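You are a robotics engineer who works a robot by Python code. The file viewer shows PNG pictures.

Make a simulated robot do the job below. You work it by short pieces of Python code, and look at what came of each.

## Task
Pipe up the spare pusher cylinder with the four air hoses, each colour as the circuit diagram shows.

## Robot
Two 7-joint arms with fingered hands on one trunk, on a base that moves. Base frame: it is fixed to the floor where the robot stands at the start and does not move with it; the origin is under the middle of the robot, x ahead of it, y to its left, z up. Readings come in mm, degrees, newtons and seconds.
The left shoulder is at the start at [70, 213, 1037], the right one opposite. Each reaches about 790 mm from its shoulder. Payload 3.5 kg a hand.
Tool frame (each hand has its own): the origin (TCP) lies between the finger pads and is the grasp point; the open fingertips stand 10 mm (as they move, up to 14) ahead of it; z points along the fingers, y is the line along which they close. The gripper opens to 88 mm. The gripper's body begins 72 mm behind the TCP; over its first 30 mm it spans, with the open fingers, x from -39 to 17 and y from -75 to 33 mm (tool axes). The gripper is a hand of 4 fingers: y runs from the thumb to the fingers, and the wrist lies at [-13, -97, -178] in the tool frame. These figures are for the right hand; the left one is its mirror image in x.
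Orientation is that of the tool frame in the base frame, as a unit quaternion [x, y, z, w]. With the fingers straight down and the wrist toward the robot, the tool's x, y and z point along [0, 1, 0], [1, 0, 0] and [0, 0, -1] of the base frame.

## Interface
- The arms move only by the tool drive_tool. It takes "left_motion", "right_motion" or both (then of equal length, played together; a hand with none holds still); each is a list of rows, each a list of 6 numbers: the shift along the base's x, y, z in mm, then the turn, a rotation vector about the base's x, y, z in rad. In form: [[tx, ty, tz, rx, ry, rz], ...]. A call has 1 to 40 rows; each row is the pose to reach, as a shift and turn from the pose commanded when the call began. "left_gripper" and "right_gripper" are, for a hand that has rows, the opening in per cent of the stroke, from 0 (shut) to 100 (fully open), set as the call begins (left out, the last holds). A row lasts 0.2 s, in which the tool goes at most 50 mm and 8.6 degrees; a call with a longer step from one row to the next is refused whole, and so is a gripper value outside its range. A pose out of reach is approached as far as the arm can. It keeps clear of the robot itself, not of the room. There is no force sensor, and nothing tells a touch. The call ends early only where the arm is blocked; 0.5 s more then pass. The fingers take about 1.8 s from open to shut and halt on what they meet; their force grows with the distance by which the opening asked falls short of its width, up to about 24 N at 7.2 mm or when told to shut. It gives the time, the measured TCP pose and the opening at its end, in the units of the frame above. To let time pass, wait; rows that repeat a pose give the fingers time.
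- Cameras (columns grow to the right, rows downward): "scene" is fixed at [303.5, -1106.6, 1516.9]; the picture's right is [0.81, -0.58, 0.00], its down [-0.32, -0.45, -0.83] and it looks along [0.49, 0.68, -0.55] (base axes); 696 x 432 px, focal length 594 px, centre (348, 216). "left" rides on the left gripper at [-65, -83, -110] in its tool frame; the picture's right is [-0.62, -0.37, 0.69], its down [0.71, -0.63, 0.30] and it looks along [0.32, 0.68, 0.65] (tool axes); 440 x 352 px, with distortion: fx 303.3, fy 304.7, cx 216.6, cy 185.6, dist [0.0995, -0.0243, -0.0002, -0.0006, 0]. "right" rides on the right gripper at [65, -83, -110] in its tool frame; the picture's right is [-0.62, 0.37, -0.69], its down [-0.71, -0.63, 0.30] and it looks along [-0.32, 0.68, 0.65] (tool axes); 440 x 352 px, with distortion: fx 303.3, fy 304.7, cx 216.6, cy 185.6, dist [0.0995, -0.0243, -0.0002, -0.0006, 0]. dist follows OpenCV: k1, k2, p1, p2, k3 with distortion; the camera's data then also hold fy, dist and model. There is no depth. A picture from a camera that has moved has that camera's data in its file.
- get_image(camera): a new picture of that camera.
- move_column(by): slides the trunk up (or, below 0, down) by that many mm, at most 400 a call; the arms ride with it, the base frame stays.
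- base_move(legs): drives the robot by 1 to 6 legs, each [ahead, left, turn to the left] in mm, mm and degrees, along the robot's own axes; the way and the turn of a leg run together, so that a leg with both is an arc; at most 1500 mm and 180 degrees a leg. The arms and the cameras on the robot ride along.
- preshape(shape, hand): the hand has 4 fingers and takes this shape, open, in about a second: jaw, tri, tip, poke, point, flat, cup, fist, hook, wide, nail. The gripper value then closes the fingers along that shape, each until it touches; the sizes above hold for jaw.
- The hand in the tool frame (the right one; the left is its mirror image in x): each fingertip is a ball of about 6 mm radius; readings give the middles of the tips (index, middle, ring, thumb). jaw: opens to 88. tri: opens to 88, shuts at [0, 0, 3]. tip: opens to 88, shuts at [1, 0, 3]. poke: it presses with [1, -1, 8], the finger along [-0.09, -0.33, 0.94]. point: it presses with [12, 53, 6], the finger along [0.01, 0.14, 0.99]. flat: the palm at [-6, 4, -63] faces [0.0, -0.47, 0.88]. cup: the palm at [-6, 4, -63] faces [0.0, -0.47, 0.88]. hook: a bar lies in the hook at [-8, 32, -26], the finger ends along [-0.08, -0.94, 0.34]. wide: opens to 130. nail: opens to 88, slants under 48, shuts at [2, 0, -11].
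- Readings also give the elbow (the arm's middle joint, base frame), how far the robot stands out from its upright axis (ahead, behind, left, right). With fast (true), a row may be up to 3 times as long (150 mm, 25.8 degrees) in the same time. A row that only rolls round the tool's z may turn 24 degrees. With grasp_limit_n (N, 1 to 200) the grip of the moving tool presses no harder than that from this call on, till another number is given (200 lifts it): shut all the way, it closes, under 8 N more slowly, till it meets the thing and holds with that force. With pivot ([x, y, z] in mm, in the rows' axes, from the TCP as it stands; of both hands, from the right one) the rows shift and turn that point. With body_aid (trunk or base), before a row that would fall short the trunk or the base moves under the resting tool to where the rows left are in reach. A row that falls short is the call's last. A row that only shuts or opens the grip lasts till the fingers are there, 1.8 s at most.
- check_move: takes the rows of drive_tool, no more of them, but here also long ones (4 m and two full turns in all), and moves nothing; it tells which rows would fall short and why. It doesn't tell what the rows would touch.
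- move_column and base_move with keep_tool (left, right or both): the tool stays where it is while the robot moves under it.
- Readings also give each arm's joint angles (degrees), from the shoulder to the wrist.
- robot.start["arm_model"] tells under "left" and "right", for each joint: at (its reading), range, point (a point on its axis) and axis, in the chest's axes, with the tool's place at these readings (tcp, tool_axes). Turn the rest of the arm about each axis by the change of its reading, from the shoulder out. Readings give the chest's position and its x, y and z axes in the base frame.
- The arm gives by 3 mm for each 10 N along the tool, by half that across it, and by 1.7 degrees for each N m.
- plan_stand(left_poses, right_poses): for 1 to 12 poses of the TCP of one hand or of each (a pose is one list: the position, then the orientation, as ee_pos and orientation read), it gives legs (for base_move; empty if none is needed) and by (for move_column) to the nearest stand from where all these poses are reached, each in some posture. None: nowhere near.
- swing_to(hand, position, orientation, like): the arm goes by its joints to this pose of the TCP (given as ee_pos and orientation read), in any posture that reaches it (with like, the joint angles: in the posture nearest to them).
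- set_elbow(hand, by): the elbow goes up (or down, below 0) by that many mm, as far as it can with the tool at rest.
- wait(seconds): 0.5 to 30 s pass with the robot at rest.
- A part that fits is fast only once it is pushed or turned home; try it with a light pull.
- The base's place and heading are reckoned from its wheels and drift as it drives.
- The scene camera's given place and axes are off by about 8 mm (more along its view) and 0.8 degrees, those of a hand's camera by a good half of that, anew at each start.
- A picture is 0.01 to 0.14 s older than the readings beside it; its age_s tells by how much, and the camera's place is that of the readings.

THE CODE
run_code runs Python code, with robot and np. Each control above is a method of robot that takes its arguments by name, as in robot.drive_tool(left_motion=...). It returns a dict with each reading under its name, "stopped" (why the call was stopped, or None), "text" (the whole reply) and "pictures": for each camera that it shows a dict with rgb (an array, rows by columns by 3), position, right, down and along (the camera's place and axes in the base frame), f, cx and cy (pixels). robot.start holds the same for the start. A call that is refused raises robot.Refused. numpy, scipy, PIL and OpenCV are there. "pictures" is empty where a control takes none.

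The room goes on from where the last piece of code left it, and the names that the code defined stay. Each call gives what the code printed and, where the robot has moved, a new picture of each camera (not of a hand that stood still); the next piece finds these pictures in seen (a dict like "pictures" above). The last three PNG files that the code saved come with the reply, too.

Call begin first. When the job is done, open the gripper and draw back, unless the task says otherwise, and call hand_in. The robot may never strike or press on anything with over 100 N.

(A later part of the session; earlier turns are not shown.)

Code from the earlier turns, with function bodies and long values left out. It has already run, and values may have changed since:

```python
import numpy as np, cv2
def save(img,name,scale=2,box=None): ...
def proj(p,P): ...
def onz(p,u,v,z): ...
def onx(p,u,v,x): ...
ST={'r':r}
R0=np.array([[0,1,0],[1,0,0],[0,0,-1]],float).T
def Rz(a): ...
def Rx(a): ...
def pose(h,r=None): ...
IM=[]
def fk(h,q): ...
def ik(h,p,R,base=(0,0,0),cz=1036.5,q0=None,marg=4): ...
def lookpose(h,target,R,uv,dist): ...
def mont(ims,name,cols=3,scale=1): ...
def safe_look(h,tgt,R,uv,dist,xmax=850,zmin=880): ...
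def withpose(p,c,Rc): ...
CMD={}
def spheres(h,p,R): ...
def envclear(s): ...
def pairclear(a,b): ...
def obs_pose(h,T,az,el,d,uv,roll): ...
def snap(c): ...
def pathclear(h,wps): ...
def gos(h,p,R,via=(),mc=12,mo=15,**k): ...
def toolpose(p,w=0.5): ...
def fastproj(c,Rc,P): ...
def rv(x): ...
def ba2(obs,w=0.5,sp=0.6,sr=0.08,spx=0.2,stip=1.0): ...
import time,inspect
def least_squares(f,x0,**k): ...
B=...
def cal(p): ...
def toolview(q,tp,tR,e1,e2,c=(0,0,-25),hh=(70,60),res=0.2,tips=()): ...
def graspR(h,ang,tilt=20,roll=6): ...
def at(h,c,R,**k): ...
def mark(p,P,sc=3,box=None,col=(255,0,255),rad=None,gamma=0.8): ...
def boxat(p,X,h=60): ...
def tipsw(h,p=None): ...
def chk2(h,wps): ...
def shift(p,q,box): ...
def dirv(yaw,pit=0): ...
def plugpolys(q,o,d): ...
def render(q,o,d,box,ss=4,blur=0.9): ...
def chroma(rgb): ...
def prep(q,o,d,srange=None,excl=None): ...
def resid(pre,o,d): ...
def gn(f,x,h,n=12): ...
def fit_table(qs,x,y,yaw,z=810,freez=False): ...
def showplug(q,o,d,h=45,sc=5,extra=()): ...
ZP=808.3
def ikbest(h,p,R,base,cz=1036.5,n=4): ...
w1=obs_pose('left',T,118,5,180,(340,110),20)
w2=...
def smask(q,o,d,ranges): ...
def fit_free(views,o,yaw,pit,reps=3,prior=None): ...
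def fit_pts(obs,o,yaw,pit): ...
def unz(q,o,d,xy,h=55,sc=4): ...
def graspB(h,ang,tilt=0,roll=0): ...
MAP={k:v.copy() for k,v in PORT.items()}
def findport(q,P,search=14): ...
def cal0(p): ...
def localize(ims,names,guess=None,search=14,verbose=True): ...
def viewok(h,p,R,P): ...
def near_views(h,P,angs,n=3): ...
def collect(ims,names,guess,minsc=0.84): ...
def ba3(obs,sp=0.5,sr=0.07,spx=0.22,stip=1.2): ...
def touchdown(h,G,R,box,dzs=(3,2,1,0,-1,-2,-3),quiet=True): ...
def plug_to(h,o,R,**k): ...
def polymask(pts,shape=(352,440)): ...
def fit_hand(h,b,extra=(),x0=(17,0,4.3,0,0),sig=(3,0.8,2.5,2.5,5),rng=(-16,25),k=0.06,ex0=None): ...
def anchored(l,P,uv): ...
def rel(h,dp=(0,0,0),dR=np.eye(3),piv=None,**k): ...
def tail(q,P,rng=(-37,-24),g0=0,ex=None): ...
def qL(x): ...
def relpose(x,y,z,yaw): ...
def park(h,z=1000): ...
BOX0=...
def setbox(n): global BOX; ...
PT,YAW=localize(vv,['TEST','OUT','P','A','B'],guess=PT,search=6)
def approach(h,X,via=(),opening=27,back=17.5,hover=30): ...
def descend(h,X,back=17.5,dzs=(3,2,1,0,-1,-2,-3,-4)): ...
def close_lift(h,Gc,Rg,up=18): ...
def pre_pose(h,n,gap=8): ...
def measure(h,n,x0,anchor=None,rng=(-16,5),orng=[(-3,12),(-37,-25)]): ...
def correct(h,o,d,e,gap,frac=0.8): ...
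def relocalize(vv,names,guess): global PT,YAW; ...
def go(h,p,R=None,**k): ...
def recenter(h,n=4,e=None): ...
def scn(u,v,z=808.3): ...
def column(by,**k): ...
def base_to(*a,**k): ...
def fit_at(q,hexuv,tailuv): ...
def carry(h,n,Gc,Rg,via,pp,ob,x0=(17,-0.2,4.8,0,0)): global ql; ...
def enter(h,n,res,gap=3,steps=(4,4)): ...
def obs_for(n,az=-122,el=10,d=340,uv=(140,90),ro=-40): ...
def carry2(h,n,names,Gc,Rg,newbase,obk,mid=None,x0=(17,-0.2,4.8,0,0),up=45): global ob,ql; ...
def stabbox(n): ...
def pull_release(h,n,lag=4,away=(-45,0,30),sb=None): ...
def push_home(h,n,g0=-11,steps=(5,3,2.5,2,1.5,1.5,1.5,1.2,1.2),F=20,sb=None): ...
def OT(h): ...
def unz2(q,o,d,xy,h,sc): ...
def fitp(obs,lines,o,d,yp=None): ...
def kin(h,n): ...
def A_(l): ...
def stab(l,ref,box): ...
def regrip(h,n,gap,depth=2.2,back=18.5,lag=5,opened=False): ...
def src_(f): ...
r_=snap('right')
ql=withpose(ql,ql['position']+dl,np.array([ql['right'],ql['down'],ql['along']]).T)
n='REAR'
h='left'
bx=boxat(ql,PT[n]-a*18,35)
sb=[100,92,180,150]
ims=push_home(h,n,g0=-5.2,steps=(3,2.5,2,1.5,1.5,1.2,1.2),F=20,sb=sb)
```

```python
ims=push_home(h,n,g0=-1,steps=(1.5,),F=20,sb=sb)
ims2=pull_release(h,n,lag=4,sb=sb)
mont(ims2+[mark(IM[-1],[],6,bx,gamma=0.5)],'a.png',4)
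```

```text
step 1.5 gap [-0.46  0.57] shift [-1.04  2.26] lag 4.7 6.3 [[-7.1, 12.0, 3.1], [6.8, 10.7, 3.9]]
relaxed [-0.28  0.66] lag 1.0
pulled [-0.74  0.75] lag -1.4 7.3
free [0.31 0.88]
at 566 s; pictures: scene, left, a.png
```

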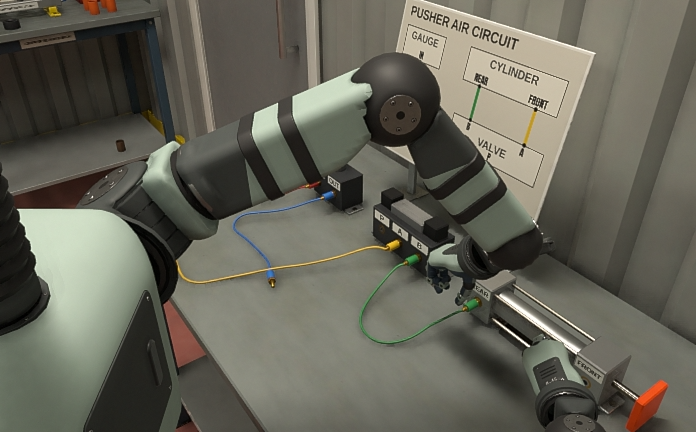

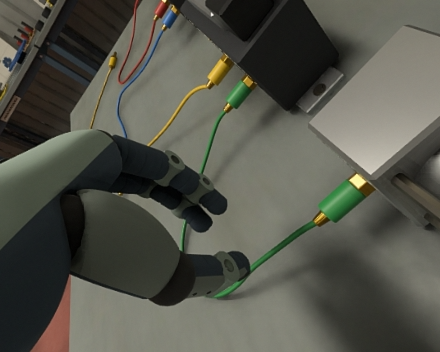

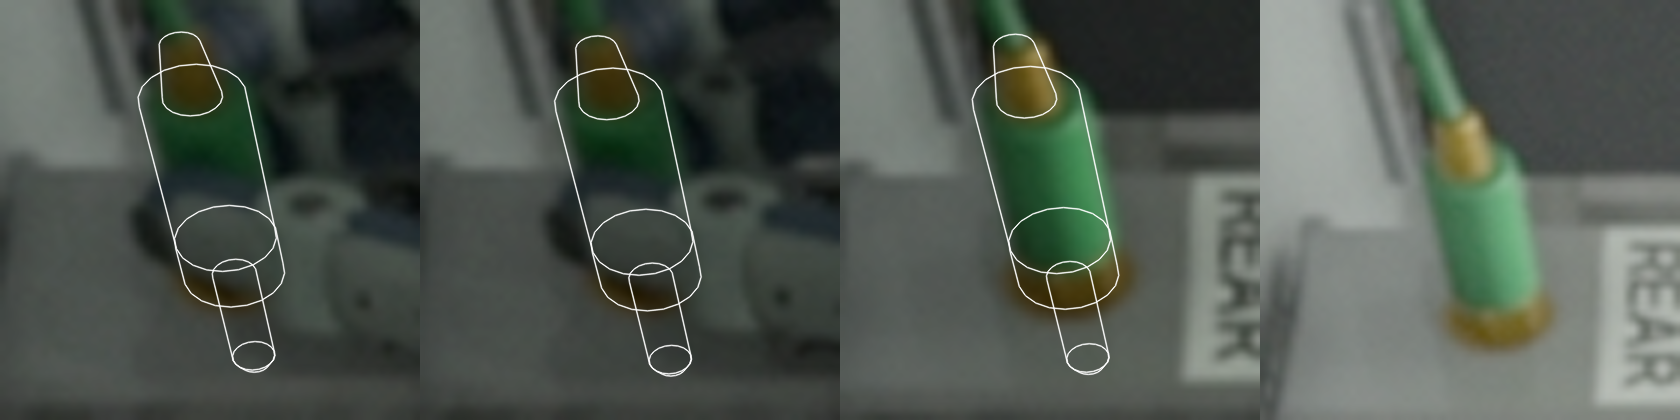

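```python
vF=[snap('right')]
print(findport(cal0(vF[0]),PT['FRONT'],8))
rel('left',[-60,20,60],step=30,quiet=True)
rel('right',[-70,10,60],step=30,hold=1,quiet=True);vF.append(snap('right'))
print(findport(cal0(vF[1]),PT['FRONT'],8))
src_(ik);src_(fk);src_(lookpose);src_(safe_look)
```

```text
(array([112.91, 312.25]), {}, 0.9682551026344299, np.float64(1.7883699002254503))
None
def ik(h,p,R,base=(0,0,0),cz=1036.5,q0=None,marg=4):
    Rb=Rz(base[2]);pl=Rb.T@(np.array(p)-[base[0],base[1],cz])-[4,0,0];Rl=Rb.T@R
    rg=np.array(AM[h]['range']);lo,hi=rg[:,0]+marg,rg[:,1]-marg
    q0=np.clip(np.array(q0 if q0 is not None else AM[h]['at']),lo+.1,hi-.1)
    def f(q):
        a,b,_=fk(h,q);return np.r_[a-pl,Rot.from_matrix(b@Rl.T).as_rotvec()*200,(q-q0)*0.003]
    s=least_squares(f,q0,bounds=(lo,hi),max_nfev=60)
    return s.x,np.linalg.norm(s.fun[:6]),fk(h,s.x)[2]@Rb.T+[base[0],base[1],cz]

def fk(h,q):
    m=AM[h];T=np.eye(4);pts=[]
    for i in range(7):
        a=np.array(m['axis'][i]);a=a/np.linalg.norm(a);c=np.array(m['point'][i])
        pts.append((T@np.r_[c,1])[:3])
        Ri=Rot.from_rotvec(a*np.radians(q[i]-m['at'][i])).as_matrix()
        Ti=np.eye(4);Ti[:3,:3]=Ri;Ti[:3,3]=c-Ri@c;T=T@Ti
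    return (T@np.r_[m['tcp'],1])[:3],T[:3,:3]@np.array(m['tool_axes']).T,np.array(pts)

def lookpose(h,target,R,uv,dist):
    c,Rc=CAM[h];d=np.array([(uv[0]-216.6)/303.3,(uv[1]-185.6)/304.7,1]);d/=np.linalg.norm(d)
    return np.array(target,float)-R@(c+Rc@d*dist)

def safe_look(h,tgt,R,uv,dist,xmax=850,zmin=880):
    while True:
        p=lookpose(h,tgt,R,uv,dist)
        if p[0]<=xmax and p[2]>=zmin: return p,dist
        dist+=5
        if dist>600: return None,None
at 569 s; pictures: scene, right, left
```

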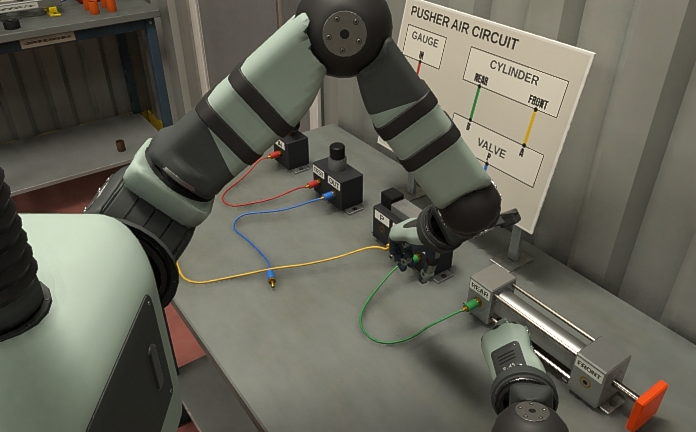

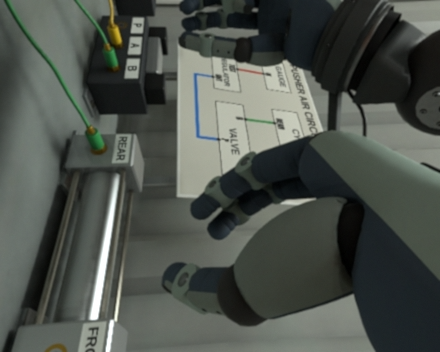

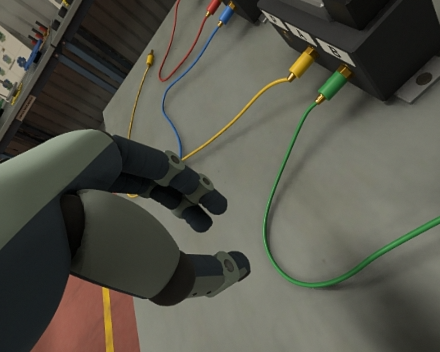

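```python
def wind(h,p,a0,a1,bs,cz,q0=None,st=15):
    if q0 is None: q0=ikbest(h,p,graspB(h,a0,0,5),bs,cz,n=1)[0]
    last=None
    for a_ in np.linspace(a0,a1,int(abs(a1-a0)/st)+2):
        q,e,pts=ik(h,p,graspB(h,a_,0,5),bs,cz,q0,marg=4)
        if e>1: break
        last=(round(a_),q.round(),pts[3].round());q0=q
    return last
t0=time.time()
for bs in [(245,0,-35),(245,150,-60),(245,300,-90),(245,100,-90),(245,300,-45)]:
    for cz in (1157,):
        print(bs,cz,wind('left',np.array([740,76,812.]),-170,-307,bs,cz))
for bs in [(245,-800,43),(245,-900,70),(245,-1000,90),(150,-900,43)]:
    print('right',bs,wind('right',np.array([730,-900,812.]),150,307,bs,1157))
print(time.time()-t0)
```

```text
(245, 0, -35) 1157 (-307, array([ 102.,   -6.,  -42.,   86.,  -52.,  -56., -168.]), array([ 657.,  -41., 1198.]))
(245, 150, -60) 1157 (-307, array([ 108.,   14.,  -36.,   91.,  -42.,  -58., -165.]), array([ 676.,    2., 1222.]))
(245, 300, -90) 1157 (-307, array([ 101.,   40.,  -50.,   77.,  -71.,  -55., -141.]), array([ 665.,   21., 1181.]))
(245, 100, -90) 1157 None
(245, 300, -45) 1157 (-307, array([  82.,    5.,   13.,   22.,  -35., -105., -136.]), array([ 659.,  212., 1087.]))
right (245, -800, 43) (307, array([  88.,   -6.,  -68.,   93.,  -76.,  -38., -168.]), array([ 653., -705., 1136.]))
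right (245, -900, 70) (293, array([ 103.,   30.,  -56.,  101.,  -57.,  -46., -168.]), array([ 708., -740., 1197.]))
right (245, -1000, 90) None
right (150, -900, 43) (307, array([  85.,   28.,   -5.,   33.,  -78.,  -99., -122.]), array([ 627., -935., 1108.]))
12.869849681854248
at 569 s; pictures: none, as the robot has not moved
```

```python
gos('left',[740,-470,980],graspB('left',-70),step=45,astep=8,quiet=True)
Rv=Rz(-35)@R0@Rx(15)
gos('right',[640,-880,1060],Rv,via=[(np.array([680,-830,1010.]),Rz(10)@R0)],step=45,astep=8,hold=1);w1=snap('right')
Rv=Rz(-75)@R0@Rx(15)
gos('right',[700,-860,1060],Rv,step=45,astep=8,hold=1);w2=snap('right')
mont([w1['rgb'],w2['rgb']],'a.png',2,2);print(w1['along'],w2['along'])
```

```text
NOT MOVED: left hand would fall short: row 8, 9 (row 8: joint 1, 4 at its end (1 is at the shoulder); short by 17.0 mm and 8.0 degrees; the last pose is in reach with the trunk moved by -100.0 mm; with body_aid the robot looks for a place from which the rows are in reach)
left fingertips at the last pose, as now bent (base frame): [[760.0, -470.0, 977.0], [755.0, -456.0, 977.0], [728.0, -452.0, 1027.0], [724.0, -476.0, 977.0]]
Traceback (most recent call last):
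  File "code131", line 2, in <module>
    gos('left',[740,-470,980],graspB('left',-70),step=45,astep=8,quiet=True)
    ~~~^^^^^^^^^^^^^^^^^^^^^^^^^^^^^^^^^^^^^^^^^^^^^^^^^^^^^^^^^^^^^^^^^^^^^
  File "code20", line 11, in gos
    return go(h,p,R,via=via,**k)
  File "code76", line 5, in go
    r=_go(h,p,R,**k)
  File "code13", line 12, in go
    print('NOT MOVED:',c[:600]);raise RuntimeError('reach')
                                ^^^^^^^^^^^^^^^^^^^^^^^^^^^
RuntimeError: reach
at 569 s; pictures: scene
```

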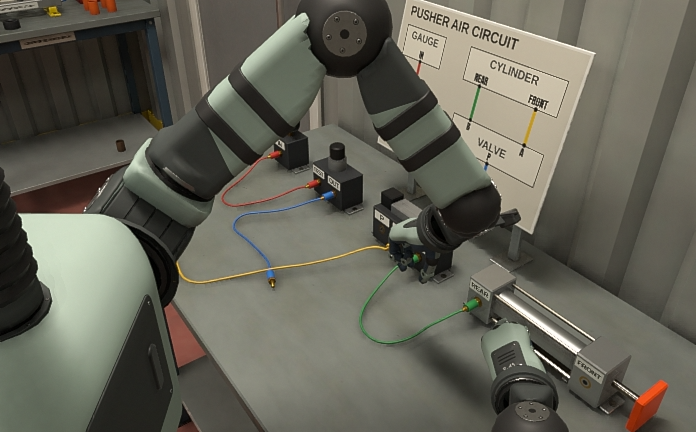

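```python
print(CMD['left'][0],CMD['right'][0])
gos('left',[820,-520,970],graspB('left',-30),step=45,astep=8,quiet=True)
Rv=Rz(-35)@R0@Rx(15)
gos('right',[640,-900,1060],Rv,via=[(np.array([690,-850,1010.]),Rz(10)@R0)],step=45,astep=8,hold=1);w1=snap('right')
Rv=Rz(-75)@R0@Rx(15)
gos('right',[720,-900,1060],Rv,step=45,astep=8,hold=1);w2=snap('right')
mont([w1['rgb'],w2['rgb']],'a.png',2,2);print(w1['along'],w2['along'])
```

```text
[ 790.66 -598.08  953.76] [ 779.18 -803.28  954.25]
right at [ 641.8 -901.4 1061. ] err [ 1.8 -1.4  1. ] ang [-0.18  0.14 -0.08] open 23.7
NOT MOVED: right hand would fall short: row 4, 5, 6, 7 (row 4: the arm would meet the robot's body; short by 7.0 mm and 3.0 degrees; no clear posture reaches the last pose from here; it does with the base 71.0 mm ahead and 71.0 to the left; it does with the tool turned by [13.0, -7.0, -3.0] degrees about the base axes; with body_aid the robot looks for a place from which the rows are in reach)
right fingertips at the last pose, as now bent (base frame): [[734.0, -916.0, 1053.0], [718.0, -920.0, 1052.0], [703.0, -913.0, 1108.0], [717.0, -883.0, 1063.0]]
Traceback (most recent call last):
  File "code132", line 7, in <module>
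    gos('right',[720,-900,1060],Rv,step=45,astep=8,hold=1);w2=snap('right')
    ~~~^^^^^^^^^^^^^^^^^^^^^^^^^^^^^^^^^^^^^^^^^^^^^^^^^^^
  File "code20", line 11, in gos
    return go(h,p,R,via=via,**k)
  File "code76", line 5, in go
    r=_go(h,p,R,**k)
  File "code13", line 12, in go
    print('NOT MOVED:',c[:600]);raise RuntimeError('reach')
                                ^^^^^^^^^^^^^^^^^^^^^^^^^^^
RuntimeError: reach
at 575 s; pictures: scene, right, left
```

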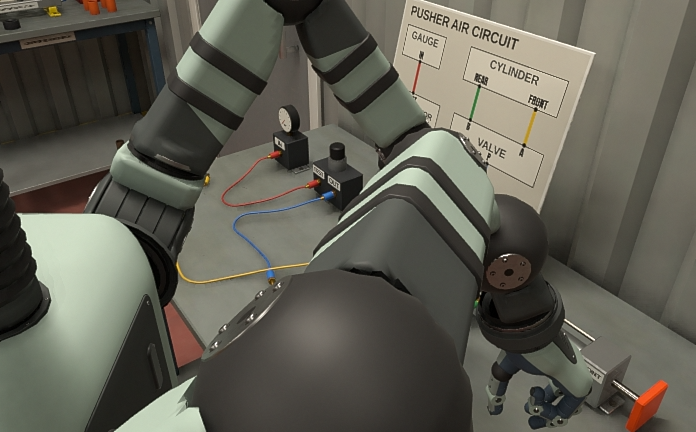

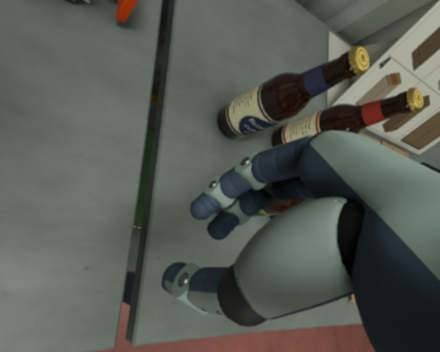

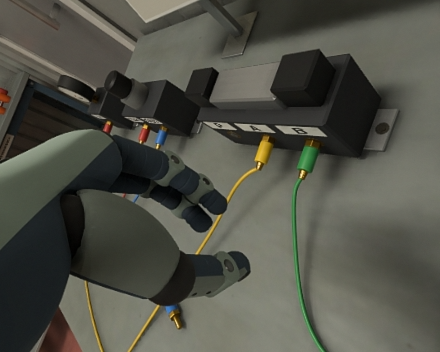

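```python
print(ST['r']['right_elbow'],ST['r']['left_elbow'],ST['r']['right_joint angles'])
q=cal0(w1);print(q['position'])
for nm,uv in [('blue base',(232,121)),('red base',(284,136)),('gap0',(168,10)),('gap1',(128,340)),('pusher',(123,22))]: print(nm,onz(q,*uv,801))
print('cap',onz(q,360,61,1030),onz(q,414,100,1030))
save(w1['rgb'],'a.png',2.5)
# earlier views of the bottles
c=[p for p in IM if p['cam']!='scene' and p['id']>280]
for p in c:
    uv=proj(cal0(p),np.array([780,-1150,900.]))[0]
    if 0<uv[0]<440 and 0<uv[1]<352 and (np.array([780,-1150,900.])-p['position'])@p['along']>0: print(p['id'],p['cam'],uv.round())
```

```text
[381.1, -991.8, 1349.9] [612.5, -566.4, 1383.7] [133.2, -1.4, 72.4, 91.0, 71.4, -20.8, 2.1]
[ 637.92 -820.52 1188.6 ]
blue base [  856.41 -1106.99   801.  ]
red base [  867.27 -1234.19   801.  ]
gap0 [ 987.27 -971.1   801.  ]
gap1 [ 528.81 -977.55  801.  ]
pusher [ 932.25 -910.47  801.  ]
cap [  844.   -1095.14  1030.  ] [  843.03 -1212.04  1030.  ]
297 left [ 24. 106.]
298 left [11. 96.]
299 left [11. 96.]
300 left [10. 96.]
301 left [11. 95.]
302 left [ 9. 95.]
303 left [ 9. 95.]
304 left [ 8. 95.]
305 left [ 8. 95.]
307 left [ 9. 95.]
340 right [293. 159.]
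at 575 s; pictures: a.png
```

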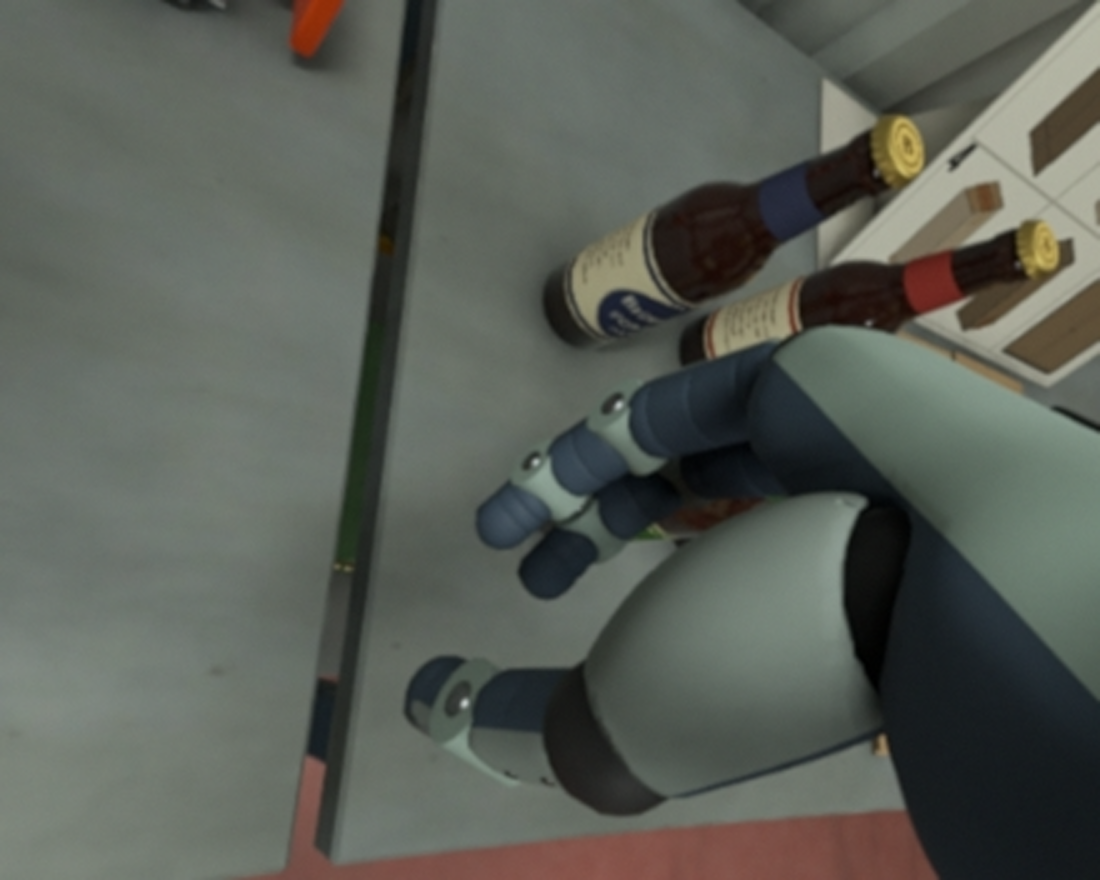

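```python
q=cal0(IM[297]);save(q['rgb'],'a.png',6,box=[0,20,150,200])
for nm,uv in [('blue',(55,132)),('red',(76,112)),('green',(80,93)),('yellow',(68,74))]: print(nm,onz(q,*uv,801))
q1=cal0(w1);print('green?',onz(q1,256,213,830))
q=cal0(r_);print('yellow',onz(q,142,36,801),'green',onz(q,82,2,801))
```

```text
blue [  869.27 -1288.41   801.  ]
red [  746.14 -1175.32   801.  ]
green [  720.9  -1254.54   801.  ]
yellow [  791.79 -1637.24   801.  ]
green? [  703.91 -1147.29   830.  ]
yellow [  727.29 -1232.4    801.  ] green [  717.25 -1114.18   801.  ]
at 575 s; pictures: a.png
```

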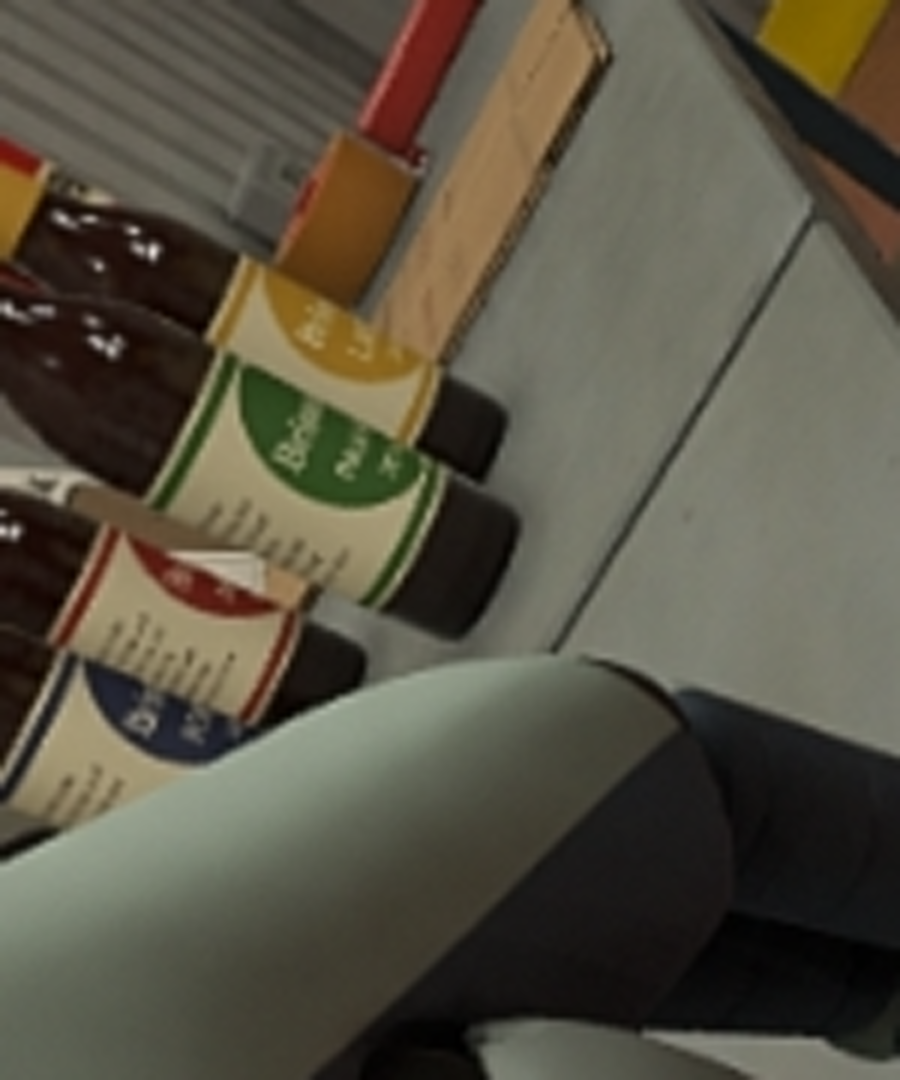

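```python
BOX0[-1]=(np.array([683.,-1600,800]),np.array([1200.,-1083,1045]))
f=findport(cal0(vF[0]),PT['FRONT'],8);qf=stab(vF[0],ql,sb)[0];print(onx(qf,*f[0],921.0),PT['REAR'],PT['FRONT'])
MAP['FRONT']=np.array([910.6,-836.6,840.4])
PT['FRONT']=np.array([921.0,-829.3,840.2]);setbox('FRONT')
pp=pre_pose('left','FRONT',0);sl=spheres('left',pp[0]+[16,0,0],pp[1]);print('left env',envclear(sl[2:]))
outs=[]
for az in (-135,-140,-145,-150):
    best=[]
    for el in (6,12):
      for d in (260,300,340,380):
        for uv in [(110,140),(140,90),(200,70),(80,200),(70,100),(60,280),(120,300)]:
          for ro in (-100,-80,-60,-40,-20,0):
            p,R=obs_pose('right',PT['FRONT']+[-10,0,0],az,el,d,uv,ro);s=spheres('right',p,R);ec=envclear(s);oc=pairclear(s,sl)
            best.append((min(ec,oc*1.3),az,el,d,uv,ro,round(ec),round(oc),p.round()))
    best.sort(key=lambda x:-x[0])
    for b_ in best[:6]: print(b_[1:])
    outs+=best[:6]
```

```text
[ 921.   -829.23  840.19] [ 919.96 -619.    840.14] [ 920.93 -831.19  840.84]
left env -5.248175074712599
(-135, 12, 260, (120, 300), -60, 28, 49, array([ 800., -878.,  864.]))
(-135, 12, 260, (60, 280), -80, 22, 55, array([ 785., -869.,  877.]))
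(-135, 6, 380, (110, 140), -100, 21, 111, array([ 739., -989.,  928.]))
(-135, 6, 380, (120, 300), -60, 20, 150, array([ 715., -964.,  865.]))
(-135, 6, 380, (80, 200), -100, 20, 132, array([ 718., -968.,  908.]))
(-135, 6, 380, (60, 280), -60, 20, 143, array([ 706., -960.,  897.]))
(-140, 12, 260, (60, 280), -80, 47, 57, array([ 782., -858.,  877.]))
(-140, 12, 260, (120, 300), -60, 44, 51, array([ 797., -869.,  864.]))
(-140, 6, 380, (80, 200), -80, 43, 126, array([ 718., -963.,  919.]))
(-140, 6, 380, (80, 200), -100, 43, 138, array([ 706., -950.,  908.]))
(-140, 6, 380, (60, 280), -60, 43, 149, array([ 695., -942.,  897.]))
(-140, 6, 380, (120, 300), -60, 43, 155, array([ 704., -947.,  865.]))
(-145, 12, 380, (110, 140), -100, 64, 110, array([ 722., -951.,  952.]))
(-145, 12, 380, (80, 200), -80, 64, 118, array([ 715., -940.,  943.]))
(-145, 12, 380, (120, 300), -60, 63, 146, array([ 697., -926.,  889.]))
(-145, 12, 380, (60, 280), -60, 63, 141, array([ 692., -918.,  921.]))
(-145, 12, 380, (80, 200), -100, 63, 130, array([ 703., -927.,  932.]))
(-145, 12, 380, (60, 280), -80, 63, 154, array([ 684., -914.,  902.]))
(-150, 12, 380, (80, 200), -100, 90, 136, array([ 696., -909.,  932.]))
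(-150, 12, 380, (110, 140), -100, 89, 119, array([ 712., -934.,  952.]))
(-150, 12, 380, (60, 280), -60, 89, 148, array([ 685., -899.,  921.]))
(-150, 12, 380, (80, 200), -80, 89, 124, array([ 706., -923.,  943.]))
(-150, 12, 380, (120, 300), -40, 80, 142, array([ 694., -908.,  903.]))
(-150, 12, 380, (70, 100), -100, 78, 113, array([ 713., -948.,  974.]))
at 575 s; pictures: none, as the robot has not moved
```

```python
def armclear(pts):
    s=[np.r_[pts[3]+(pts[5]-pts[3])*t,62] for t in np.linspace(0,1,6)]+[np.r_[pts[1]+(pts[3]-pts[1])*t,65] for t in np.linspace(0,1,6)]
    return envclear(np.array(s))
def camat(h,p,R):
    c,Rc=B['M'][h];return withpose(w1,p+R@c,R@Rc)
for az,el,d,uv,ro in [(-140,12,260,(60,280),-80),(-140,12,270,(100,290),-70),(-140,12,280,(80,200),-80),(-138,10,270,(110,290),-65)]:
    p,R=obs_pose('right',PT['FRONT']+[-10,0,0],az,el,d,uv,ro);s=spheres('right',p,R)
    print((az,el,d,uv,ro),p.round(),round(envclear(s)),round(pairclear(s,sl)),proj(camat('right',p,R),PT['FRONT']+np.array([[0,0,0],[-60,0,0],[0,0,30],[0,-30,0]])).round().tolist())
    for cz in (1157,1060):
        for by in (-850,-890):
            q_,e_,pts=ikbest('right',p,R,(245,by,-35),cz,n=2);print('   ',cz,by,q_.round(),round(e_,1),pts[3].round(),pts[5].round(),round(armclear(pts)))
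for by in (-850,-890): print(ikbest('left',pp[0]+[16,0,0],pp[1],(245,by,-35),1157,n=1)[:2])
```

```text
(-140, 12, 260, (60, 280), -80) [ 782. -858.  877.] 47 57 [[46.0, 290.0], [104.0, 248.0], [60.0, 330.0], [0.0, 304.0]]
    1157 -850 [ 100.  -15.   41.   75.  -21.  -10. -164.] 60.8 [  462. -1145.  1184.] [  653. -1014.  1007.] 12
    1157 -890 [ 100.  -15.   48.   79.  -14.   -6. -164.] 79.1 [  462. -1183.  1185.] [  642. -1023.  1016.] 12
    1060 -850 [ 112.  -15.   47.   80.  -16.   -9. -164.] 24.2 [  451. -1135.  1150.] [ 654. -993.  993.] 30
    1060 -890 [ 111.  -15.   54.   83.   -9.   -6. -164.] 42.2 [  453. -1174.  1145.] [  644. -1004.   999.] 25
(-140, 12, 270, (100, 290), -70) [ 785. -872.  870.] 45 59 [[90.0, 299.0], [138.0, 257.0], [105.0, 336.0], [52.0, 314.0]]
    1157 -850 [ 100.  -15.   43.   76.  -14.   -7. -164.] 47.6 [  462. -1144.  1185.] [  649. -1006.  1006.] 20
    1157 -890 [  99.  -15.   50.   79.   -8.   -3. -164.] 66.2 [  463. -1182.  1182.] [  640. -1018.  1013.] 17
    1060 -850 [ 111.  -15.   50.   80.   -8.   -8. -164.] 11.9 [  453. -1135.  1146.] [ 655. -987.  991.] 34
    1060 -890 [ 109.  -15.   57.   82.   -2.   -5. -164.] 31.0 [  455. -1174.  1139.] [  645. -1000.   996.] 28
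(-140, 12, 280, (80, 200), -80) [ 800. -894.  922.] 13 36 [[73.0, 207.0], [103.0, 161.0], [101.0, 231.0], [43.0, 227.0]]
    1157 -850 [  95.  -15.   38.   70.  -33.    0. -154.] 0.0 [  462. -1147.  1160.] [  656. -1020.   991.] 5
    1157 -890 [  89.  -15.   50.   70.  -22.   -0. -163.] 0.0 [  463. -1182.  1137.] [  656. -1020.   991.] 5
    1060 -850 [ 113.  -15.   39.   79.  -34.    2. -142.] 0.0 [  450. -1139.  1150.] [  656. -1020.   991.] 5
    1060 -890 [ 108.  -15.   50.   78.  -23.    2. -148.] 0.0 [  456. -1178.  1132.] [  656. -1020.   991.] 5
(-138, 10, 270, (110, 290), -65) [ 789. -878.  867.] 32 58 [[100.0, 299.0], [147.0, 256.0], [119.0, 334.0], [66.0, 316.0]]
    1157 -850 [  96.  -15.   42.   71.  -18.  -10. -164.] 37.4 [  463. -1146.  1168.] [  658. -1017.   993.] 6
    1157 -890 [  96.  -15.   48.   75.  -12.   -7. -164.] 56.9 [  463. -1184.  1167.] [  649. -1029.  1000.] 3
    1060 -850 [ 108.  -15.   49.   76.  -11.  -11. -164.] 2.9 [  456. -1138.  1131.] [ 666. -997.  981.] 21
    1060 -890 [ 107.  -15.   56.   78.   -5.   -8. -164.] 22.6 [  458. -1177.  1126.] [  656. -1009.   986.] 14
(array([ 94.04,   0.01,  -4.52,  45.05,  64.64, -56.13,  71.32]), np.float64(0.0012143198896635715))
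(array([100.24,   5.41,  -1.88,  57.69,  59.51, -47.4 ,  76.18]), np.float64(0.0055230897367648125))
at 575 s; pictures: none, as the robot has not moved
```

```python
for az,el,d,uv,ro in [(-150,10,320,(140,90),-40),(-155,10,320,(140,90),-40),(-152,10,300,(100,140),-50),(-152,10,280,(80,200),-50)]:
    p,R=obs_pose('right',PT['FRONT']+[-10,0,0],az,el,d,uv,ro);s=spheres('right',p,R)
    print((az,el,d,uv,ro),p.round(),round(envclear(s)),round(pairclear(s,sl)),proj(camat('right',p,R),PT['FRONT']+np.array([[0,0,0],[-60,0,0],[0,0,30],[0,-30,0]])).round().tolist())
    for cz in (1157,):
        for bs in ((245,-870,-35),(245,-870,-25)):
            q_,e_,pts=ikbest('right',p,R,bs,cz,n=2);print('   ',cz,bs,q_.round(),round(e_,1),pts[3].round(),pts[5].round(),round(armclear(pts)))
def seqik(h,wps,q0,cz):
    for p,a_,bs in wps:
        q0,e_,pts=ik(h,np.array(p,float),graspB(h,a_,0,5),bs,cz,q0,marg=4);print(p,a_,bs,q0.round(),round(e_,1),pts[3].round())
    return q0
for cz in (1157,1270):
    print(cz);B0=(200,60,-40);B1=(-30,-380,-35);B2=(245,-870,-35)
    seqik('left',[((740,76,812),-307,B0),((750,40,950),-280,B0),((760,0,1120),-245,B0),((530,-414,1120),-240,B1),((530,-414,1120),-200,B1),((540,-390,1120),-160,B1),((560,-350,1120),-120,B1),((835,-840,1120),-120,B2),((815,-820,1000),-70,B2),((800,-800,880),-25,B2),((895,-829,844),0,B2)],np.array([108,14,-36,91,-42,-58,-165.]),cz)
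```

```text
(-150, 10, 320, (140, 90), -40) [ 789. -982.  895.] 17 56 [[141.0, 94.0], [125.0, 55.0], [171.0, 94.0], [141.0, 122.0]]
    1157 (245, -870, -35) [102. -15.  35.  85. -23.  36. -95.] 0.0 [  460. -1167.  1193.] [  611. -1038.   980.] 28
    1157 (245, -870, -25) [110. -15.  20.  95. -30.  48. -83.] 0.0 [  501. -1129.  1231.] [  611. -1039.   980.] 28
(-155, 10, 320, (140, 90), -40) [ 776. -971.  895.] 44 62 [[141.0, 93.0], [125.0, 60.0], [171.0, 93.0], [142.0, 122.0]]
    1157 (245, -870, -35) [101. -15.  40.  89. -16.  45. -94.] 0.0 [  461. -1165.  1191.] [  594. -1012.   980.] 56
    1157 (245, -870, -25) [111. -15.  27.  99. -18.  55. -78.] 0.0 [  501. -1125.  1234.] [  594. -1012.   980.] 56
(-152, 10, 300, (100, 140), -50) [ 796. -939.  917.] 42 42 [[99.0, 145.0], [89.0, 106.0], [133.0, 149.0], [94.0, 174.0]]
    1157 (245, -870, -35) [  96.  -15.   38.   81.  -33.   33. -117.] 0.0 [  462. -1167.  1165.] [  615. -1016.   977.] 36
    1157 (245, -870, -25) [ 106.  -15.   22.   91.  -42.   46. -107.] 0.0 [  506. -1130.  1209.] [  615. -1016.   977.] 36
(-152, 10, 280, (80, 200), -50) [ 801. -897.  921.] 38 35 [[78.0, 206.0], [75.0, 165.0], [115.0, 214.0], [65.0, 239.0]]
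    1157 (245, -870, -35) [  90.  -15.   44.   74.  -32.   17. -131.] 0.0 [  462. -1165.  1138.] [  636. -1004.   976.] 30
    1157 (245, -870, -25) [ 102.  -15.   24.   83.  -46.   33. -119.] 0.0 [  508. -1130.  1189.] [  636. -1004.   976.] 30
1157
(740, 76, 812) -307 (200, 60, -40) [ 103.    7.  -28.   72.  -41.  -70. -166.] 0.0 [ 641.   30. 1197.]
(750, 40, 950) -280 (200, 60, -40) [ 124.   23.  -11.   73.  -36.  -89. -138.] 0.0 [ 650.  120. 1283.]
(760, 0, 1120) -245 (200, 60, -40) [ 143.   37.   11.   71.  -10.  -97. -110.] 0.0 [ 627.  208. 1332.]
(530, -414, 1120) -240 (-30, -380, -35) [ 141.   36.   15.   70.   -9.  -96. -109.] 0.0 [ 386. -207. 1330.]
(530, -414, 1120) -200 (-30, -380, -35) [160.  44.   8.  91.   5. -64. -89.] 0.0 [ 346. -137. 1350.]
(540, -390, 1120) -160 (-30, -380, -35) [166.  66.  33. 106.  52. -27. -78.] 0.0 [ 344.  -61. 1284.]
(560, -350, 1120) -120 (-30, -380, -35) [166.  67.  41. 115.  72.  -2. -43.] 0.0 [ 342.  -58. 1281.]
(835, -840, 1120) -120 (245, -870, -35) [166.  67.  41. 115.  72.  -2. -43.] 0.0 [ 617. -548. 1281.]
(815, -820, 1000) -70 (245, -870, -35) [146.  42.  32. 127.  80.  12.  34.] 0.0 [ 652. -668. 1334.]
(800, -800, 880) -25 (245, -870, -35) [118.  25.  29. 107.  80.  -5.  77.] 0.0 [ 694. -785. 1266.]
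(895, -829, 844) 0 (245, -870, -35) [ 97.   4.   2.  50.  69. -49.  68.] 0.0 [ 676. -887. 1164.]
1270
(740, 76, 812) -307 (200, 60, -40) [  82.   12.  -18.   51.  -32.  -71. -167.] 0.0 [ 650.   55. 1206.]
(750, 40, 950) -280 (200, 60, -40) [ 107.   23.   -7.   66.  -27.  -80. -149.] 0.0 [ 669.   98. 1322.]
(760, 0, 1120) -245 (200, 60, -40) [ 132.   36.    2.   75.  -30.  -83. -106.] 0.0 [ 650.  187. 1411.]
(530, -414, 1120) -240 (-30, -380, -35) [ 131.   35.    5.   74.  -29.  -82. -104.] 0.0 [ 409. -225. 1408.]
(530, -414, 1120) -200 (-30, -380, -35) [148.  40.  -5.  96. -18. -50. -88.] 0.0 [ 374. -170. 1446.]
(540, -390, 1120) -160 (-30, -380, -35) [163.  40. -15. 115.  -8. -18. -66.] 0.0 [ 332. -136. 1475.]
(560, -350, 1120) -120 (-30, -380, -35) [166.  29. -18. 125.   3.   8. -30.] 0.0 [ 305. -171. 1511.]
(835, -840, 1120) -120 (245, -870, -35) [166.  29. -18. 125.   3.   8. -30.] 0.0 [ 580. -661. 1511.]
(815, -820, 1000) -70 (245, -870, -35) [132.  11.   1. 125.  40.  22.  51.] 0.0 [ 645. -823. 1445.]
(800, -800, 880) -25 (245, -870, -35) [104.   8.  10.  97.  54.  -7.  88.] 0.0 [ 683. -869. 1314.]
(895, -829, 844) 0 (245, -870, -35) [ 79.  -0. -17.  39.  36. -61.  96.] 0.0 [ 661. -890. 1189.]
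at 575 s; pictures: none, as the robot has not moved
```

```python
base_to(140,-400,-35.4)
park('right',z=960)
print(ST['r']['right_elbow'])
gos('left',[740,-300,1030],graspB('left',-110),step=40,astep=8)
base_to(200,60,-40)
print(ST['r']['left_joint angles'],CMD['left'][0])
```

```text
right cmd-vs-read [ 5.68 -3.42 -0.6 ] [ 0.2   0.12 -0.28]
left cmd-vs-read [ 3.12 -1.91 -2.3 ] [-0.16  0.28 -0.17]
base [140.7, -406.2, -35.5] [510.0, 265.0, 509.0, 271.0]
right at [ 348.6 -921.9 1074.2] err [-0.52  1.47 -0.8 ] ang [-0.05  0.1   0.17] open 23.7
[0.7, -872.2, 1286.6]
left at [ 738.6 -299.2 1029.4] err [-1.4  0.8 -0.6] ang [ 0.12  0.23 -0.11] open 23.3
right cmd-vs-read [-0.1   0.76 -0.4 ] [-0.2   0.16  0.25]
left cmd-vs-read [ 0.46  0.42 -1.2 ] [ 0.13  0.22 -0.11]
base [201.4, 62.1, -40.2] [520.0, 265.0, 480.0, 536.0]
[169.7, 19.2, -35.5, 122.2, -6.0, -4.2, -23.8] [ 805.47  116.79 1029.3 ]
at 586 s; pictures: scene, right, left
```

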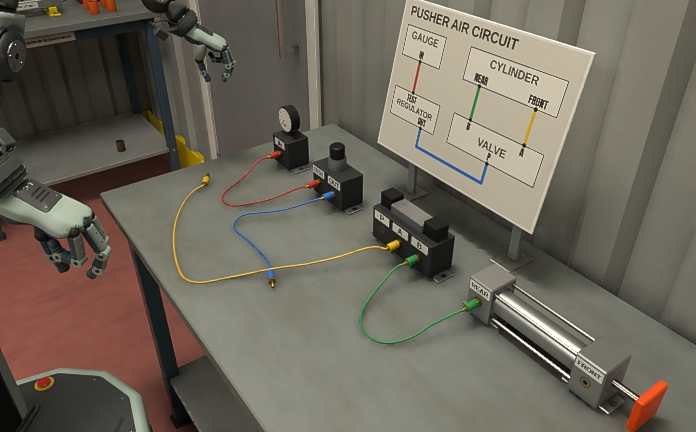

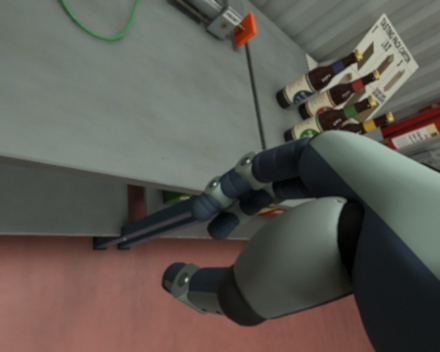

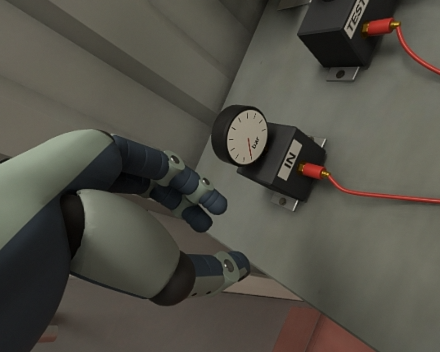

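```python
sc_=seen['scene'];print(onz(sc_,208,175,808),onz(sc_,204,184,808))
gB=lambda a_:graspB('left',a_,0,5)
wps=[(np.array([800,70,1020.]),gB(-170)),(np.array([770,20,1020.]),gB(-235)),(np.array([745,30,950.]),gB(-280)),(np.array([750,70,890.]),gB(-305))]
print(chk2('left',wps),pathclear('left',wps))
```

```text
[755.78  97.27 808.  ] [730.14  63.46 808.  ]
(29, 'every row is in reach') (np.float64(58.67172782559311), np.float64(511.9496756294808))
at 586 s; pictures: scene
```

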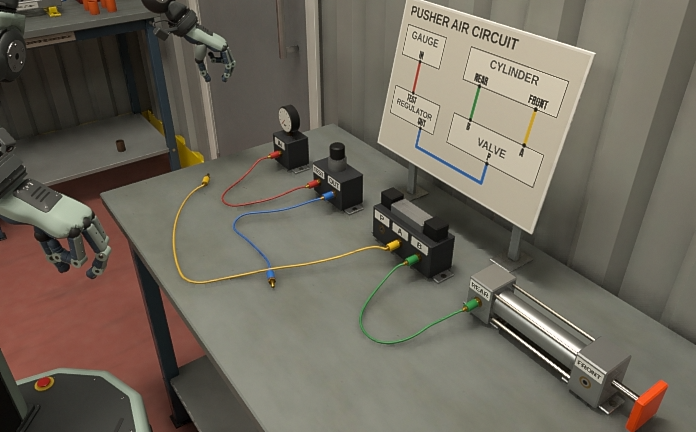

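```python
go('left',*wps[2],via=wps[:2],hold=1);print(ST['r']['left_joint angles'],ST['r']['left_elbow']);v1=snap('left')
go('left',*wps[3],hold=2);print(ST['r']['left_joint angles'],ST['r']['left_elbow'],ST['r']["left joints allow a turn about the tool's z of"]);v2=snap('left')
mont([v1['rgb'],v2['rgb']],'a.png',2,2)
```

```text
left at [746.1  29.9 950.5] err [ 1.1 -0.1  0.5] ang [-0.    0.45 -0.31] open 23.3
[116.8, 29.4, -3.2, 63.9, -69.9, -96.1, -102.1] [672.1, 133.1, 1242.8]
left at [749.4  72.4 889.4] err [-0.6  2.4 -0.6] ang [ 0.04  0.   -0.02] open 23.3
[106.4, 10.6, -36.8, 61.7, -85.3, -76.1, -128.1] [651.6, 52.5, 1208.6] [30.0, -360.0]
at 594 s; pictures: scene, left, a.png
```

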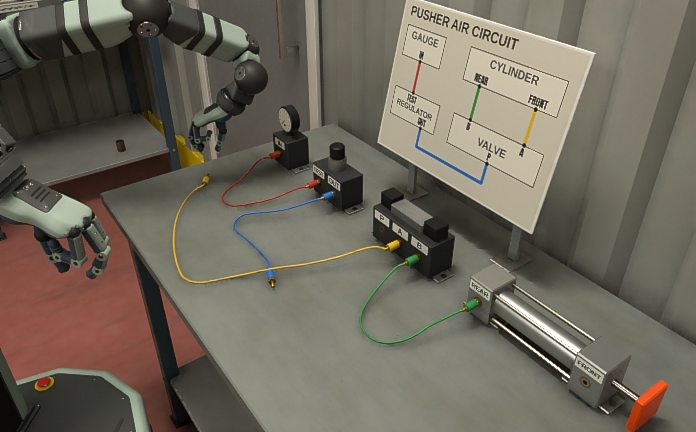

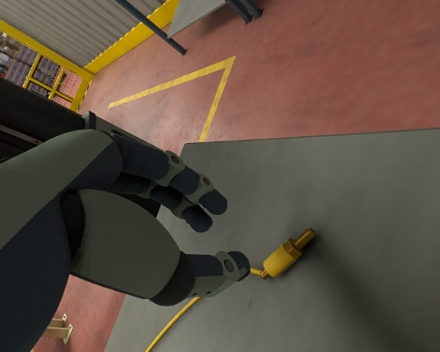

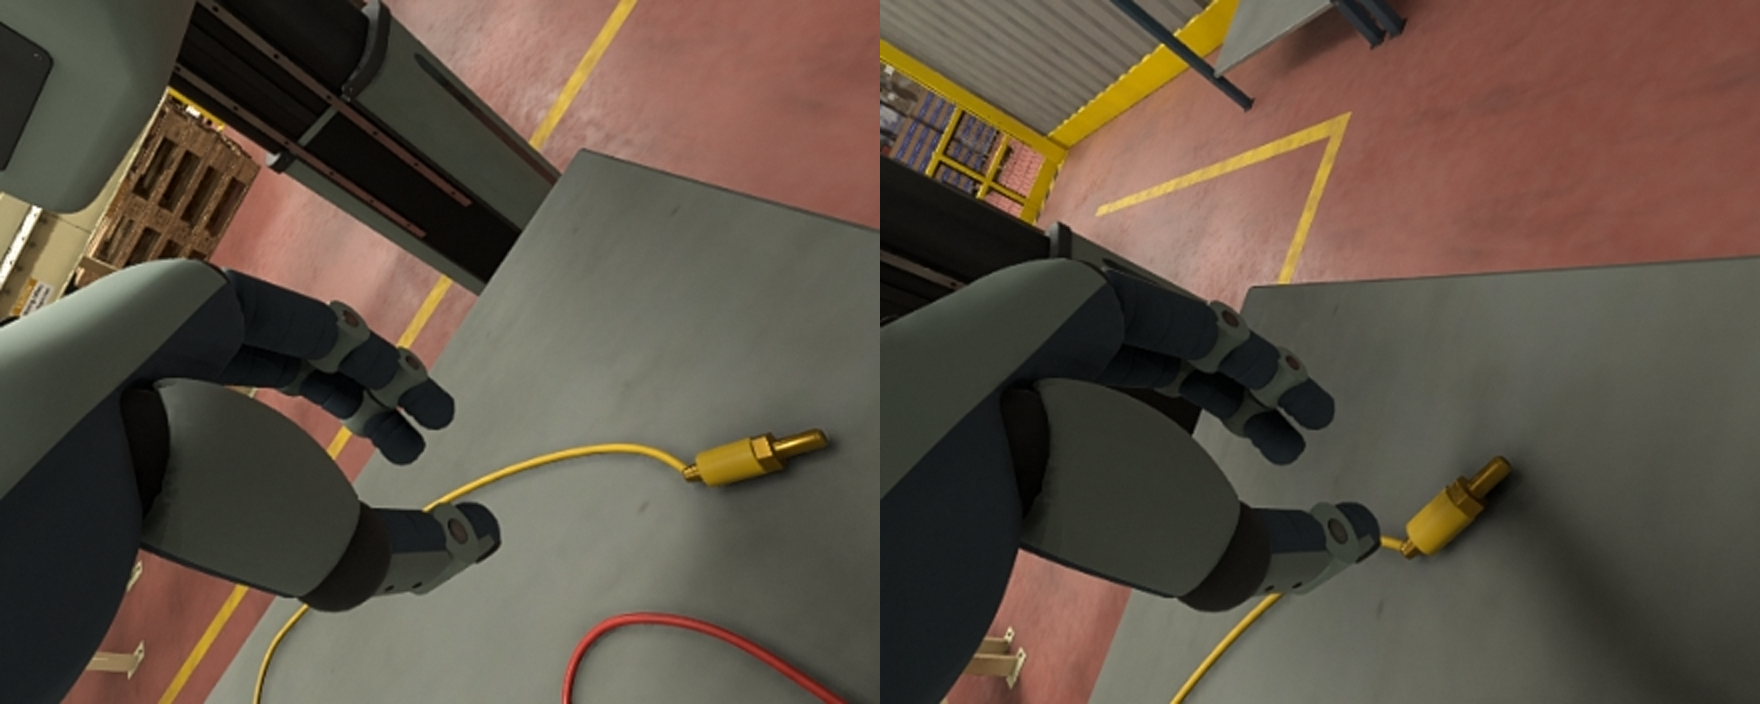

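```python
q1,q2=cal0(v1),cal0(v2)
Xa=fit_at(q1,(388,224),(349,234));Xb=fit_at(q2,(294,245),(269,269));print(Xa,Xb)
Xf=fit_free([(q1,[(-35,16)]),(q2,[(-35,16)])],np.r_[Xb[:2],ZP],Xb[2],0);print(Xf)
mont([showplug(q,Xf[:3],dirv(Xf[3],Xf[4]),50,6) for q in (q1,q2)],'a.png',2)
```

```text
[738.61  83.2   54.1  808.3 ] [737.96  82.94  54.05 808.3 ]
[739.28  82.94 810.05  52.74   2.98]
at 594 s; pictures: a.png
```

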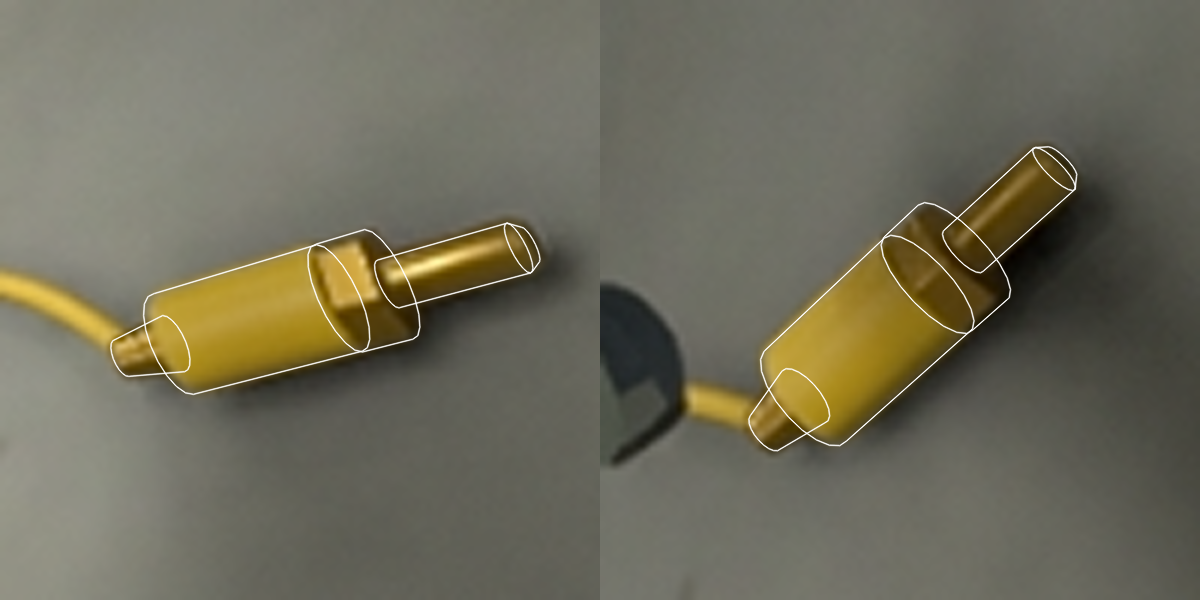

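```python
Xm=np.array([738.3,83.0,-306.2,ZP])
Xc,b=approach('left',Xm,opening=30,hover=28);print(ST['r']['left_joint angles'])
Xm=np.r_[(Xc[:3]+Xm[:3])/2,ZP]
Gc,Rg,s=descend('left',Xm)
q=cal0(s);mont([showplug(q,np.r_[Xm[:2],ZP],dirv(Xm[2]),70,5)],'a.png',1);print(Gc,pose('left')[0],ST['r']['left_fingertips'],ST['r']['left_joint angles'])
```

```text
left at [729.2  69.  840.8] err [1.02 0.28 0.31] ang [ 0.04  0.19 -0.1 ] open 25.3
refit [ 739.43   84.33 -305.45] [1.13 1.33 0.75]
[102.1, 2.3, -42.3, 70.6, -72.2, -64.6, -144.4]
moved [-0.    0.08  0.84  2.47  2.75  3.28  3.33  3.83] zerr [ 0.21  1.41  0.31 -1.69 -0.89  2.41  3.31  4.11] knee -1.6
[728.62  69.48 807.7 ] [729.4  69.6 812.9] [[-6.9, 18.9, 2.6], [8.3, 19.0, 3.2], [20.6, -5.2, -47.1], [-0.6, -20.2, 1.5]] [97.9, 3.8, -40.4, 66.9, -70.3, -63.4, -143.9]
at 603 s; pictures: scene, left, a.png
```

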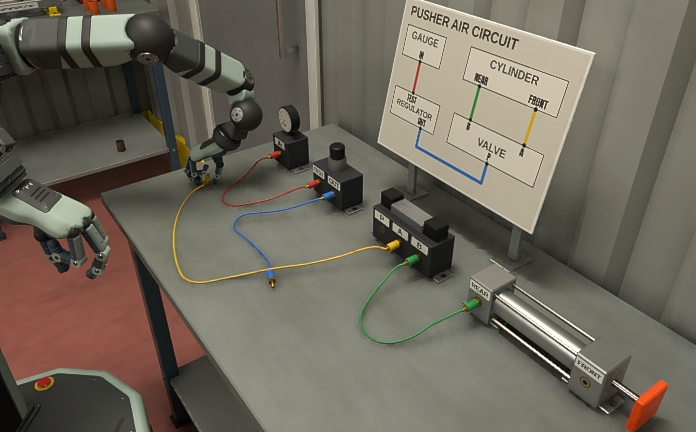

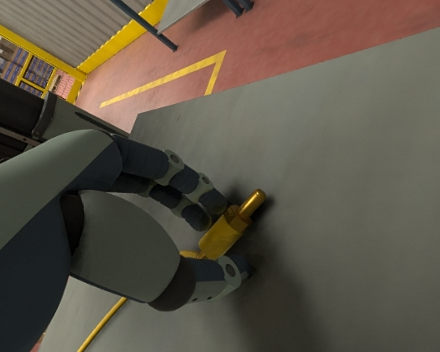

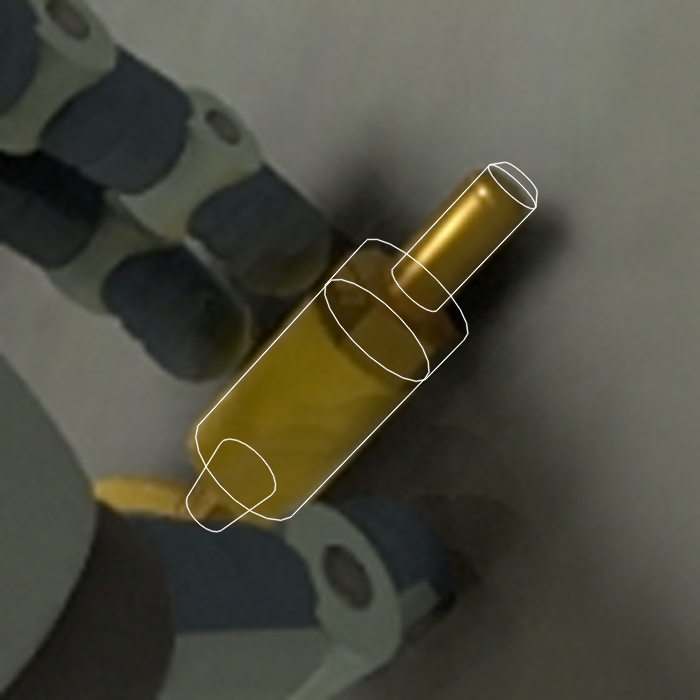

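```python
Gc=Gc+[0,0,0.5]
wp1=[(np.array([735,50,900.]),gB(-295)),(np.array([750,10,1000.]),gB(-265)),(np.array([770,-10,1080.]),gB(-235))]
print(chk2('left',wp1))
g0=close_lift('left',Gc,Rg);T0=ST['r']['time_s']
hA=snap('left');XA,_=fit_hand('left',hA,x0=(17,-0.2,4.8,0,0),sig=(3,0.5,1.2,2.5,4),k=0.1,rng=(-16,6));print(XA)
if ST['r']['left_opening']>5:
    go('left',*wp1[-1],via=wp1[:-1],step=35,astep=8);hB=snap('left');print(ST['r']['left_joint angles'])
    bo=[185,180,290,285];mont([mark(x,[],5,bo) for x in (g0,hA,hB)],'a.png',3)
```

```text
(13, 'every row is in reach')
opening 6.7
[-15.01  -0.34   7.49  -1.31   2.45]
left at [ 769.3   -9.3 1078.9] err [-0.7  0.7 -1.1] ang [-0.13  0.06  0.18] open 6.7
[140.9, 39.7, 6.0, 72.9, -29.6, -86.6, -90.7]
at 609 s; pictures: scene, left, a.png
```

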